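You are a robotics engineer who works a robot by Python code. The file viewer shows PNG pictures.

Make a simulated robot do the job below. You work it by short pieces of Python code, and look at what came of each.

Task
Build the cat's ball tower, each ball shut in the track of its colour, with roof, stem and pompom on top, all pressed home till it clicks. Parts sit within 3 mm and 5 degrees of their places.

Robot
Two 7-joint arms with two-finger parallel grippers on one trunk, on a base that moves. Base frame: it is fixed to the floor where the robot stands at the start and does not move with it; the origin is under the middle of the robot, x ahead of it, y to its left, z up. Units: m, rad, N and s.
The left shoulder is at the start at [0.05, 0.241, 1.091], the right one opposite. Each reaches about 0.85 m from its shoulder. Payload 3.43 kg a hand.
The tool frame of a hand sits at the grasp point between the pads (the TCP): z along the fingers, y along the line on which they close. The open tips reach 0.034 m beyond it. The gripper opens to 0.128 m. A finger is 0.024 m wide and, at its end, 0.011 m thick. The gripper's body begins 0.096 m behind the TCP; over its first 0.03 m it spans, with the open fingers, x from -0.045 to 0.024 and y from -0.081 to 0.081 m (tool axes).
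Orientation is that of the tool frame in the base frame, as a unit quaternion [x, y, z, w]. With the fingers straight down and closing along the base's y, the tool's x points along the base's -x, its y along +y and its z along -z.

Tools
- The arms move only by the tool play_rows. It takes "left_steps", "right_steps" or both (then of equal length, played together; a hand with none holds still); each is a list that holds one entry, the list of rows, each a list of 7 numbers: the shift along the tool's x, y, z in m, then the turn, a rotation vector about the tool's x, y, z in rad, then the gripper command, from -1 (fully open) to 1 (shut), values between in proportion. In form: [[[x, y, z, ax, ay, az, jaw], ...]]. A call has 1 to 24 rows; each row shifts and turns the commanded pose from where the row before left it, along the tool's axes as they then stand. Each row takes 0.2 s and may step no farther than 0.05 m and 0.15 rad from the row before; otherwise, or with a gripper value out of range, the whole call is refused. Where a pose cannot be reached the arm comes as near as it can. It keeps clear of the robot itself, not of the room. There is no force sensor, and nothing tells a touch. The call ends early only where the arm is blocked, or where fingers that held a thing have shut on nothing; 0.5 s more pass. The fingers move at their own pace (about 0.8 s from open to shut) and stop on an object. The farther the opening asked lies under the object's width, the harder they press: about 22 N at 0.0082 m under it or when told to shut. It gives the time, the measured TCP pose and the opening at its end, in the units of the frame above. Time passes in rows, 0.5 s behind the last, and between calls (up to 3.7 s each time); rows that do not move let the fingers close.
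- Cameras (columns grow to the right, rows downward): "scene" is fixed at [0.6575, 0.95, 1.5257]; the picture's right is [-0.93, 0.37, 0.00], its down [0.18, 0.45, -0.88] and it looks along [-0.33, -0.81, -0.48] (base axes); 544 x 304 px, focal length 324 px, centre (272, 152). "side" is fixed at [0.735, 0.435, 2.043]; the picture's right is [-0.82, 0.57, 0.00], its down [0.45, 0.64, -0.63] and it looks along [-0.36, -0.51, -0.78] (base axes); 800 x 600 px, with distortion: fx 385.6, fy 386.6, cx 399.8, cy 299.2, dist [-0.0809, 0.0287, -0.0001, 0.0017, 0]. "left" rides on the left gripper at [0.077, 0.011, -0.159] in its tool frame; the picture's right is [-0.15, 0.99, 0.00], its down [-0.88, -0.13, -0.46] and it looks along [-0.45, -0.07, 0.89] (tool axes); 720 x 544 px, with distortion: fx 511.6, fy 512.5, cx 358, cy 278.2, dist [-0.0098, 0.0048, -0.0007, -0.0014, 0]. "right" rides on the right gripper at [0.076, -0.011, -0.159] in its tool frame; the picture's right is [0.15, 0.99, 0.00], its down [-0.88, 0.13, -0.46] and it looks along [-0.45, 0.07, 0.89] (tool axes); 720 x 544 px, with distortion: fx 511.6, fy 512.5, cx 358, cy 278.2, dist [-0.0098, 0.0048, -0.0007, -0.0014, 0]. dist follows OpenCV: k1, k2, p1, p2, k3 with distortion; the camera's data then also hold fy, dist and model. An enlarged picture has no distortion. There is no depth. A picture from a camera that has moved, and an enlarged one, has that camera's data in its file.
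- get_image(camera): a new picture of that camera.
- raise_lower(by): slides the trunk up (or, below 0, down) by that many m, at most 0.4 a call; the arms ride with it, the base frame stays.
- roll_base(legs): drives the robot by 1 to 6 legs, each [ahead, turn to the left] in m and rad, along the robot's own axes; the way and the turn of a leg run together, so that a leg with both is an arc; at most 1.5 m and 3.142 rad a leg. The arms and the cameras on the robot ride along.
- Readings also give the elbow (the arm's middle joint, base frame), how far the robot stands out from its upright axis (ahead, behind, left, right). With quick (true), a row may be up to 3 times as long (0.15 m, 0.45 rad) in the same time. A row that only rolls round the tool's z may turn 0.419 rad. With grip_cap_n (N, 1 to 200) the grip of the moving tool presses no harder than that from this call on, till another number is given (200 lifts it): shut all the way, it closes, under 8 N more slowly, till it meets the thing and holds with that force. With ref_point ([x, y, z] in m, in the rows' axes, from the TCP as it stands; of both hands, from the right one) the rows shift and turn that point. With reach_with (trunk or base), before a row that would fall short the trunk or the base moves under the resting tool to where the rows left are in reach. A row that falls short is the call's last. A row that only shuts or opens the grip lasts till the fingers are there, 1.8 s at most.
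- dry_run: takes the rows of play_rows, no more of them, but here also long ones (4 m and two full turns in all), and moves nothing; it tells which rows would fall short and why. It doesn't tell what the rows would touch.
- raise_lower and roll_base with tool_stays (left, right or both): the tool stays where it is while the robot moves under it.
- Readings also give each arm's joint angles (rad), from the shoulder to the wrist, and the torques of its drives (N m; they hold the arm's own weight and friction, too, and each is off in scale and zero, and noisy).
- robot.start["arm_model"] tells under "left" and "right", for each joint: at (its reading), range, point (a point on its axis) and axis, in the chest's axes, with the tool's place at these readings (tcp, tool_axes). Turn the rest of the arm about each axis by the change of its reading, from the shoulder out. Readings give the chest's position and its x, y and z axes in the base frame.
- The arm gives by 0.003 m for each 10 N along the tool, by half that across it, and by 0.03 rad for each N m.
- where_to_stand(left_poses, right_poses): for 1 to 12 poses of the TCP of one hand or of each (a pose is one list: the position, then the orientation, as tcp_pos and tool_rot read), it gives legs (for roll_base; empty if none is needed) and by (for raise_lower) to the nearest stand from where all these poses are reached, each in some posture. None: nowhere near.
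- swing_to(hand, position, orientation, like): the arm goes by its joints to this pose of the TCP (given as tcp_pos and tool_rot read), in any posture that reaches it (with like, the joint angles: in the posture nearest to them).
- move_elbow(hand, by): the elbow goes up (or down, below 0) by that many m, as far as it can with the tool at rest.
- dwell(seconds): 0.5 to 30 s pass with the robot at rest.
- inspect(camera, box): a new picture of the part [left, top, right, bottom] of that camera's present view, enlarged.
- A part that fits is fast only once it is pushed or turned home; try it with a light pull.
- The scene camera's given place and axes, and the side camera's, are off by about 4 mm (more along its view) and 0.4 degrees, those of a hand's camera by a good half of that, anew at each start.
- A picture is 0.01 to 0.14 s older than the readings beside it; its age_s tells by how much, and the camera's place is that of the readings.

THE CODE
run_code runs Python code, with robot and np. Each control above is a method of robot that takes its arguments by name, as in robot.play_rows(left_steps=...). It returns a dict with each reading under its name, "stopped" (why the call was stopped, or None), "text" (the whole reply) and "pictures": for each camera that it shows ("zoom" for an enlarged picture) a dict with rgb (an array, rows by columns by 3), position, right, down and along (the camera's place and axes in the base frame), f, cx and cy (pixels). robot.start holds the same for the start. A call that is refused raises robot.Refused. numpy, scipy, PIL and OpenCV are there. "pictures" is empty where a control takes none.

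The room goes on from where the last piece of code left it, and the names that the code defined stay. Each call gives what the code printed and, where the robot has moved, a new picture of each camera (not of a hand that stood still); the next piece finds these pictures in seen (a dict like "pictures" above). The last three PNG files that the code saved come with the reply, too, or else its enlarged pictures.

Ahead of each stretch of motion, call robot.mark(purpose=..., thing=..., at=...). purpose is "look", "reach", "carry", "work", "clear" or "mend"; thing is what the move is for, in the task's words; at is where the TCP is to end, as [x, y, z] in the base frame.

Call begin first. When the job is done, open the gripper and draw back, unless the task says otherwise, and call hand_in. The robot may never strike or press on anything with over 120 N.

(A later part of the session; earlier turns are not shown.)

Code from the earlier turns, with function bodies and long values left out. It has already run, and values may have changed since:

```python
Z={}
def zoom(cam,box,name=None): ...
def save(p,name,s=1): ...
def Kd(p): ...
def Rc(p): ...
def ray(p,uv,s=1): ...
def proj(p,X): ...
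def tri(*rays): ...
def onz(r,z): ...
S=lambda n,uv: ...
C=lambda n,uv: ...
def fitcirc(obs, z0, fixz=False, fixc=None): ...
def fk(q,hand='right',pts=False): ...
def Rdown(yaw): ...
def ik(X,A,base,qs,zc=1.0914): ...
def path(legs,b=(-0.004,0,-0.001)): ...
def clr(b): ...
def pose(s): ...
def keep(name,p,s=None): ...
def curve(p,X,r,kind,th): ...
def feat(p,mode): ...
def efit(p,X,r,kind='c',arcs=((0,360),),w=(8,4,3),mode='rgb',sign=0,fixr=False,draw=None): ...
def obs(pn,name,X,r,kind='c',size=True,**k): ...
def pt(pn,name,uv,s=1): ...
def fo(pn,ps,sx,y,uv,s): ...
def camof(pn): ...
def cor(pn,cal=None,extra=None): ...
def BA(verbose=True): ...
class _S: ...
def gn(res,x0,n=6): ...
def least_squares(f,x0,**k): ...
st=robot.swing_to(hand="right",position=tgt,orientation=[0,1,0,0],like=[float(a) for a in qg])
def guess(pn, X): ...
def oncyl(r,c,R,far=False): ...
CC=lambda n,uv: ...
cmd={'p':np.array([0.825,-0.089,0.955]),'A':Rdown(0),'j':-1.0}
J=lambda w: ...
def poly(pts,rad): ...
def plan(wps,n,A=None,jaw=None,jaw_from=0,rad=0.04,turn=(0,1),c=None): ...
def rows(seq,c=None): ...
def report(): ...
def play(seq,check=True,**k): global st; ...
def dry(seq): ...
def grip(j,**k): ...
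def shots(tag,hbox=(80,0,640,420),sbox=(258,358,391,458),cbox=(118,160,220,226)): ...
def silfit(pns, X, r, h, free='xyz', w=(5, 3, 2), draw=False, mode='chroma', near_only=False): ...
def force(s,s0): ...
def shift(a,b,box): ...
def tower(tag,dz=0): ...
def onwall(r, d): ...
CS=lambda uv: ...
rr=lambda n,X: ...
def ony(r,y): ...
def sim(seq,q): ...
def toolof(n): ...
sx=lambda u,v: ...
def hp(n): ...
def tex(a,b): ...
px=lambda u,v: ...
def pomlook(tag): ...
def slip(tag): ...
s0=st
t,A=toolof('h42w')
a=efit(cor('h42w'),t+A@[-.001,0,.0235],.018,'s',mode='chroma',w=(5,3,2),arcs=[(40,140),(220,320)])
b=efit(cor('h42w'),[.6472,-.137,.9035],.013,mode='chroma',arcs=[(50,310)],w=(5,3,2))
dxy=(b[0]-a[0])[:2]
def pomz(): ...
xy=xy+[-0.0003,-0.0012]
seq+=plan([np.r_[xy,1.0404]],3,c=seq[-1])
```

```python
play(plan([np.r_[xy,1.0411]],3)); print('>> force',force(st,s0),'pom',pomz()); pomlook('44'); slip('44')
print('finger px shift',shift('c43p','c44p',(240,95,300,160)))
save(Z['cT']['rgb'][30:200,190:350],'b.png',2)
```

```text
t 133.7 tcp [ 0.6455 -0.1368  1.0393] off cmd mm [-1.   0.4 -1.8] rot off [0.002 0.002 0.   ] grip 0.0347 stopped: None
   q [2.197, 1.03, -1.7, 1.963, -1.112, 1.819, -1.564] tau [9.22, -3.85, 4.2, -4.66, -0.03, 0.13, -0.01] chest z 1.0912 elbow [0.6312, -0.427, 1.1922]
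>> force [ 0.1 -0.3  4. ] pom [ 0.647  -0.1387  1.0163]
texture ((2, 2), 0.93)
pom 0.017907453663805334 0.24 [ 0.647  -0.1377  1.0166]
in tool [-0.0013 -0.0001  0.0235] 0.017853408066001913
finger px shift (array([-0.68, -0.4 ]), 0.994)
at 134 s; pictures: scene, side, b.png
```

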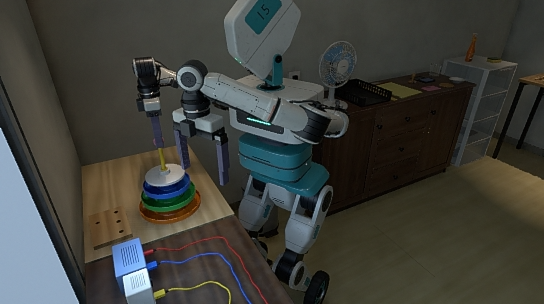

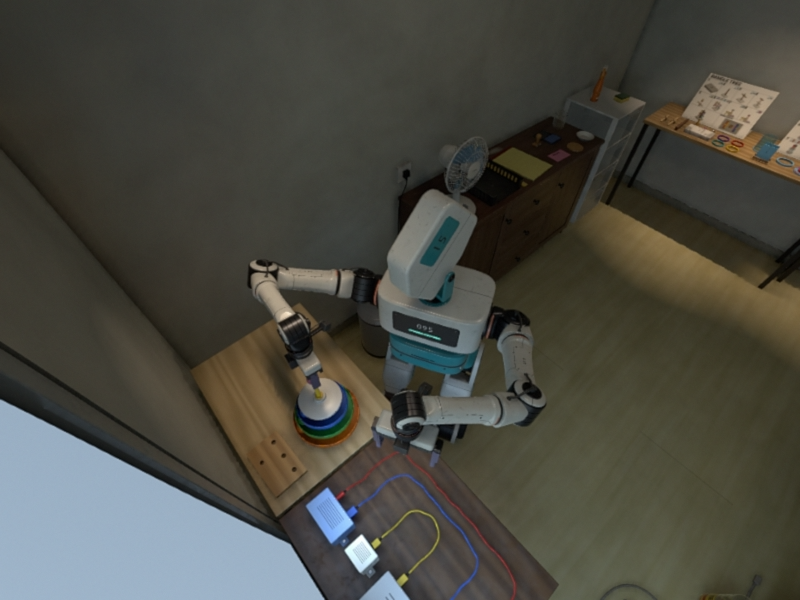

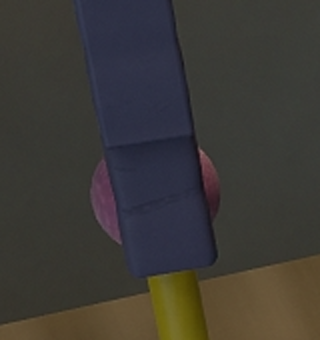

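```python
z=pomz();print(z)
if z[2]<1.0168:
    robot.mark(purpose="work",thing="pompom",at=[xy[0],xy[1],1.039])
    play(plan([np.r_[xy,1.0385]],2))
    g=np.array([0.63,-0.31,1.10])
    robot.mark(purpose="clear",thing="pompom",at=g.tolist())
    grip(J(.07))
    seq=plan([np.r_[xy,1.105],g],13,jaw=-1.0,rad=.022); dry(seq); play(seq)
    shots('45',cbox=(112,150,222,226)); tower('45')
    keep('c46',zoom('scene',(114,125,205,176)));keep('s46',zoom('side',(255,355,388,455)))
    a=efit(cor('c46'),[.647,-.1387,1.016],.018,'s',mode='chroma',w=(4,3,2));b=efit(cor('s46'),[.647,-.1387,1.016],.018,'s',mode='chroma',w=(4,3,2))
    print('pompom',tri(rr('c46',a[0]),rr('s46',b[0])))
    save(zoom('scene',(100,130,240,230)),'a.png',2.2); save(Z['c46'],'b.png',2); save(Z['s46'],'c.png',1.2)
```

```text
[ 0.647  -0.1387  1.0163]
t 134.5 tcp [ 0.6456 -0.1375  1.0386] off cmd mm [-0.9 -0.3  0.1] rot off [ 0.002 -0.    -0.   ] grip 0.0347 stopped: None
   q [2.196, 1.031, -1.7, 1.965, -1.114, 1.817, -1.564] tau [7.64, -3.73, 3.18, -4.41, -0.06, -0.03, -0.05] chest z 1.0914 elbow [0.6313, -0.4266, 1.1902]
t 135.3 tcp [ 0.6456 -0.1373  1.0387] off cmd mm [-0.9 -0.1  0.2] rot off [ 0.002 -0.    -0.   ] grip 0.0694 stopped: None
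   q [2.196, 1.031, -1.7, 1.965, -1.114, 1.819, -1.564] tau [7.56, -3.92, 3.05, -3.89, -0.02, -0.03, -0.05] chest z 1.0913 elbow [0.6313, -0.4266, 1.1902]
right hand would fall short: row 10, 11, 12, 13 (row 10: joint 1, 6 at its end (1 is at the shoulder); short by 0.019 m and 0.0 rad; another posture of the arm reaches the last pose; with reach_with the robot looks for a place from which the rows are in reach)
t 137.8 tcp [ 0.6337 -0.2619  1.1022] off cmd mm [ 3.7 48.1  2.2] rot off [-0.     0.002  0.   ] grip 0.1278 stopped: None
   q [2.955, 1.257, -2.257, 1.991, -0.951, 2.011, -1.799] tau [3.72, -8.71, 2.73, -4.89, -0.01, 0.01, -0.01] chest z 1.0916 elbow [0.5564, -0.5197, 1.1964]
roof [ 0.6474 -0.1389  0.8735] rise mm 0.1 390 0.18
blue [ 0.6474 -0.1395  0.8286] rise mm 0.1 201 0.1
green [ 0.6473 -0.1391  0.7844] rise mm 0.0 195 0.1
orange [ 0.6474 -0.1384  0.7397] rise mm 0.1 204 0.18
pompom (array([ 0.6471, -0.1392,  1.0165]), [0.0005, 0.0005])
at 138 s; pictures: scene, right, side, a.png, b.png, c.png
```

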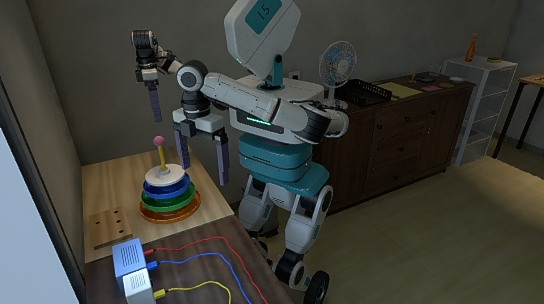

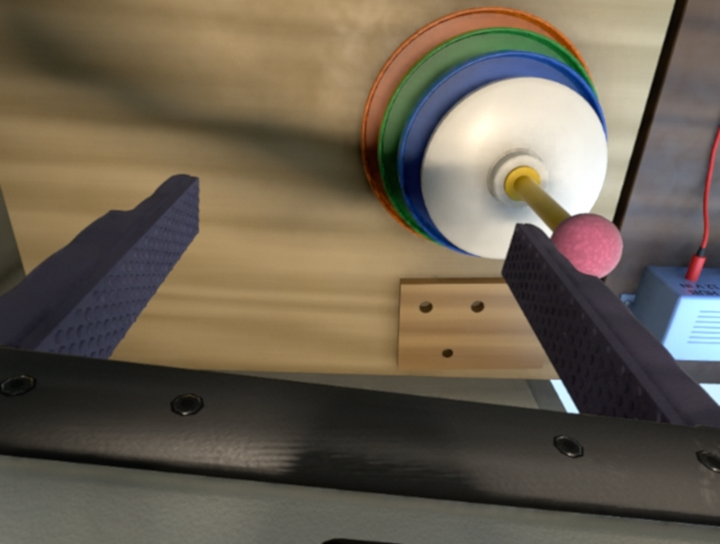

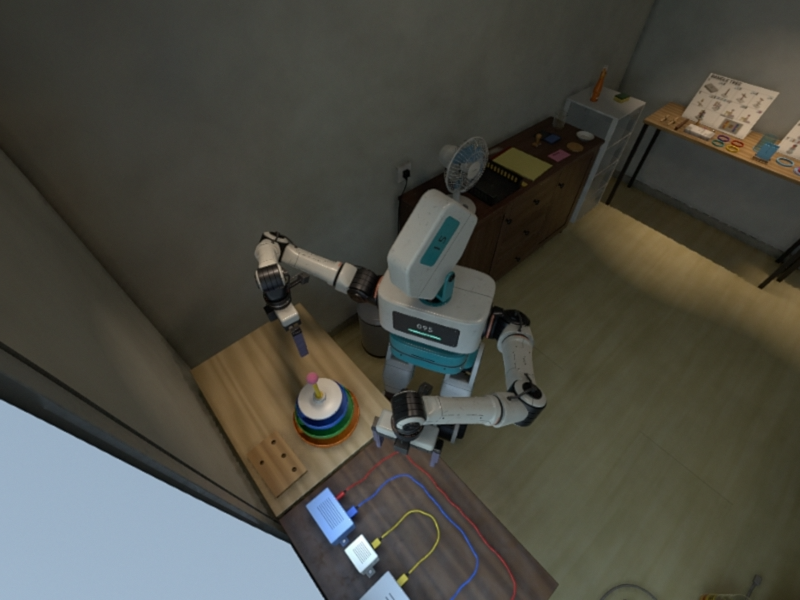

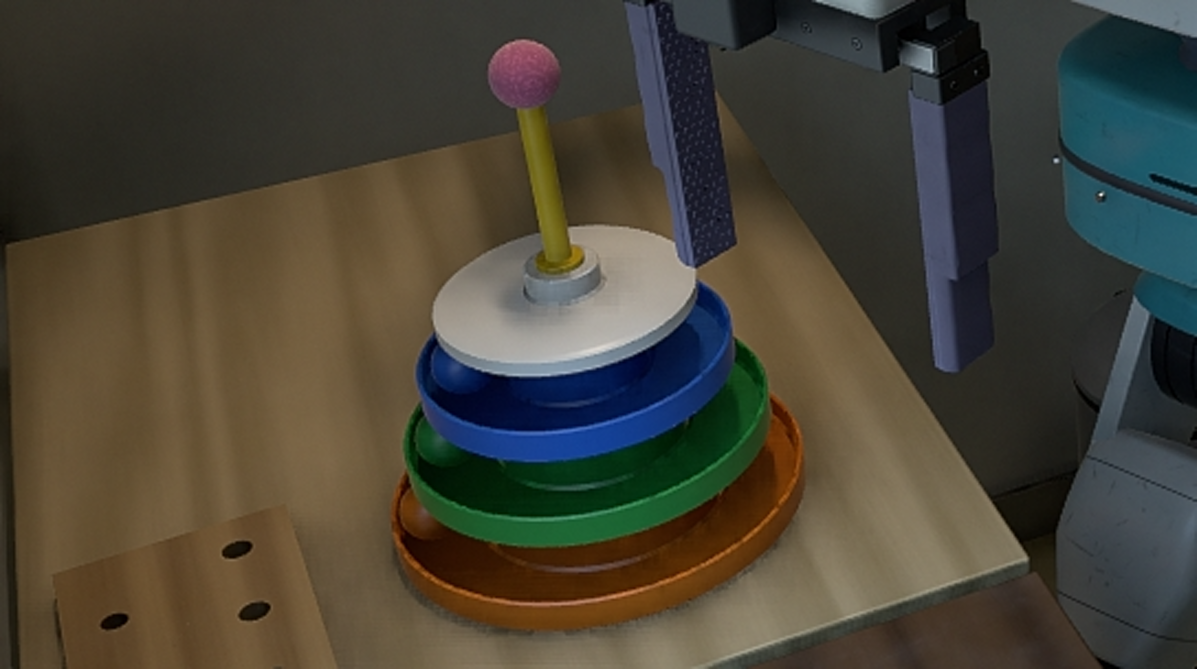

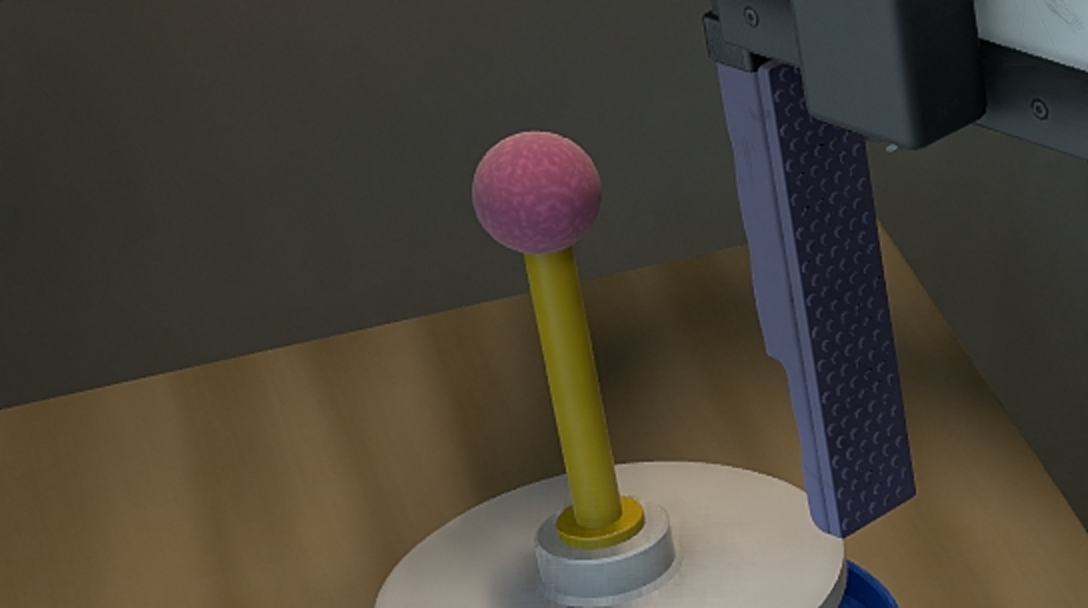

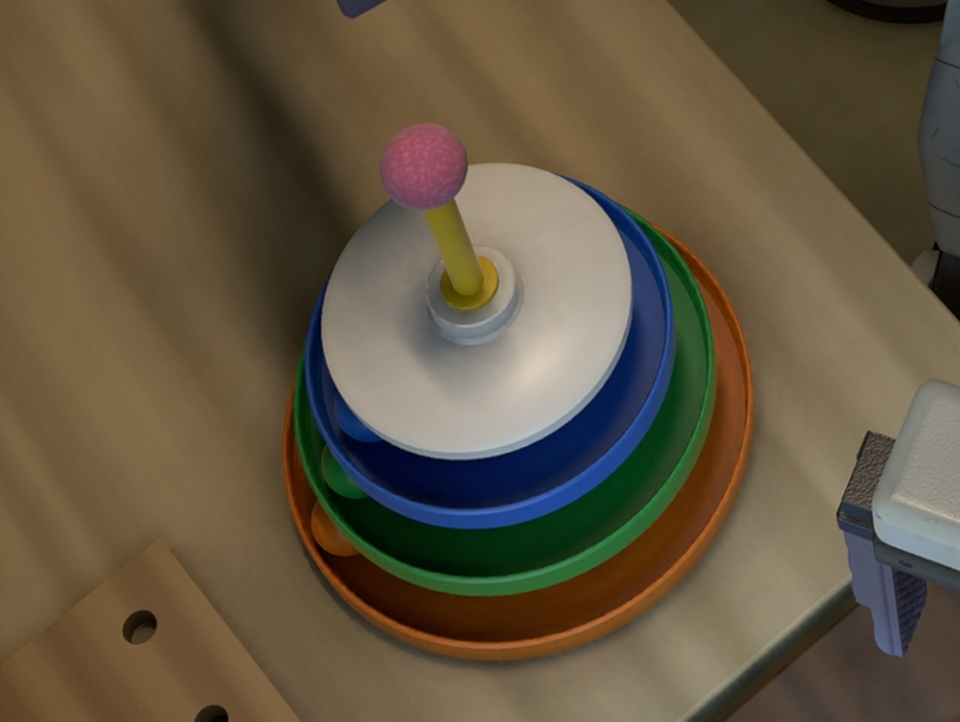

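Request:
hand_in()

```text
Handed in.
```

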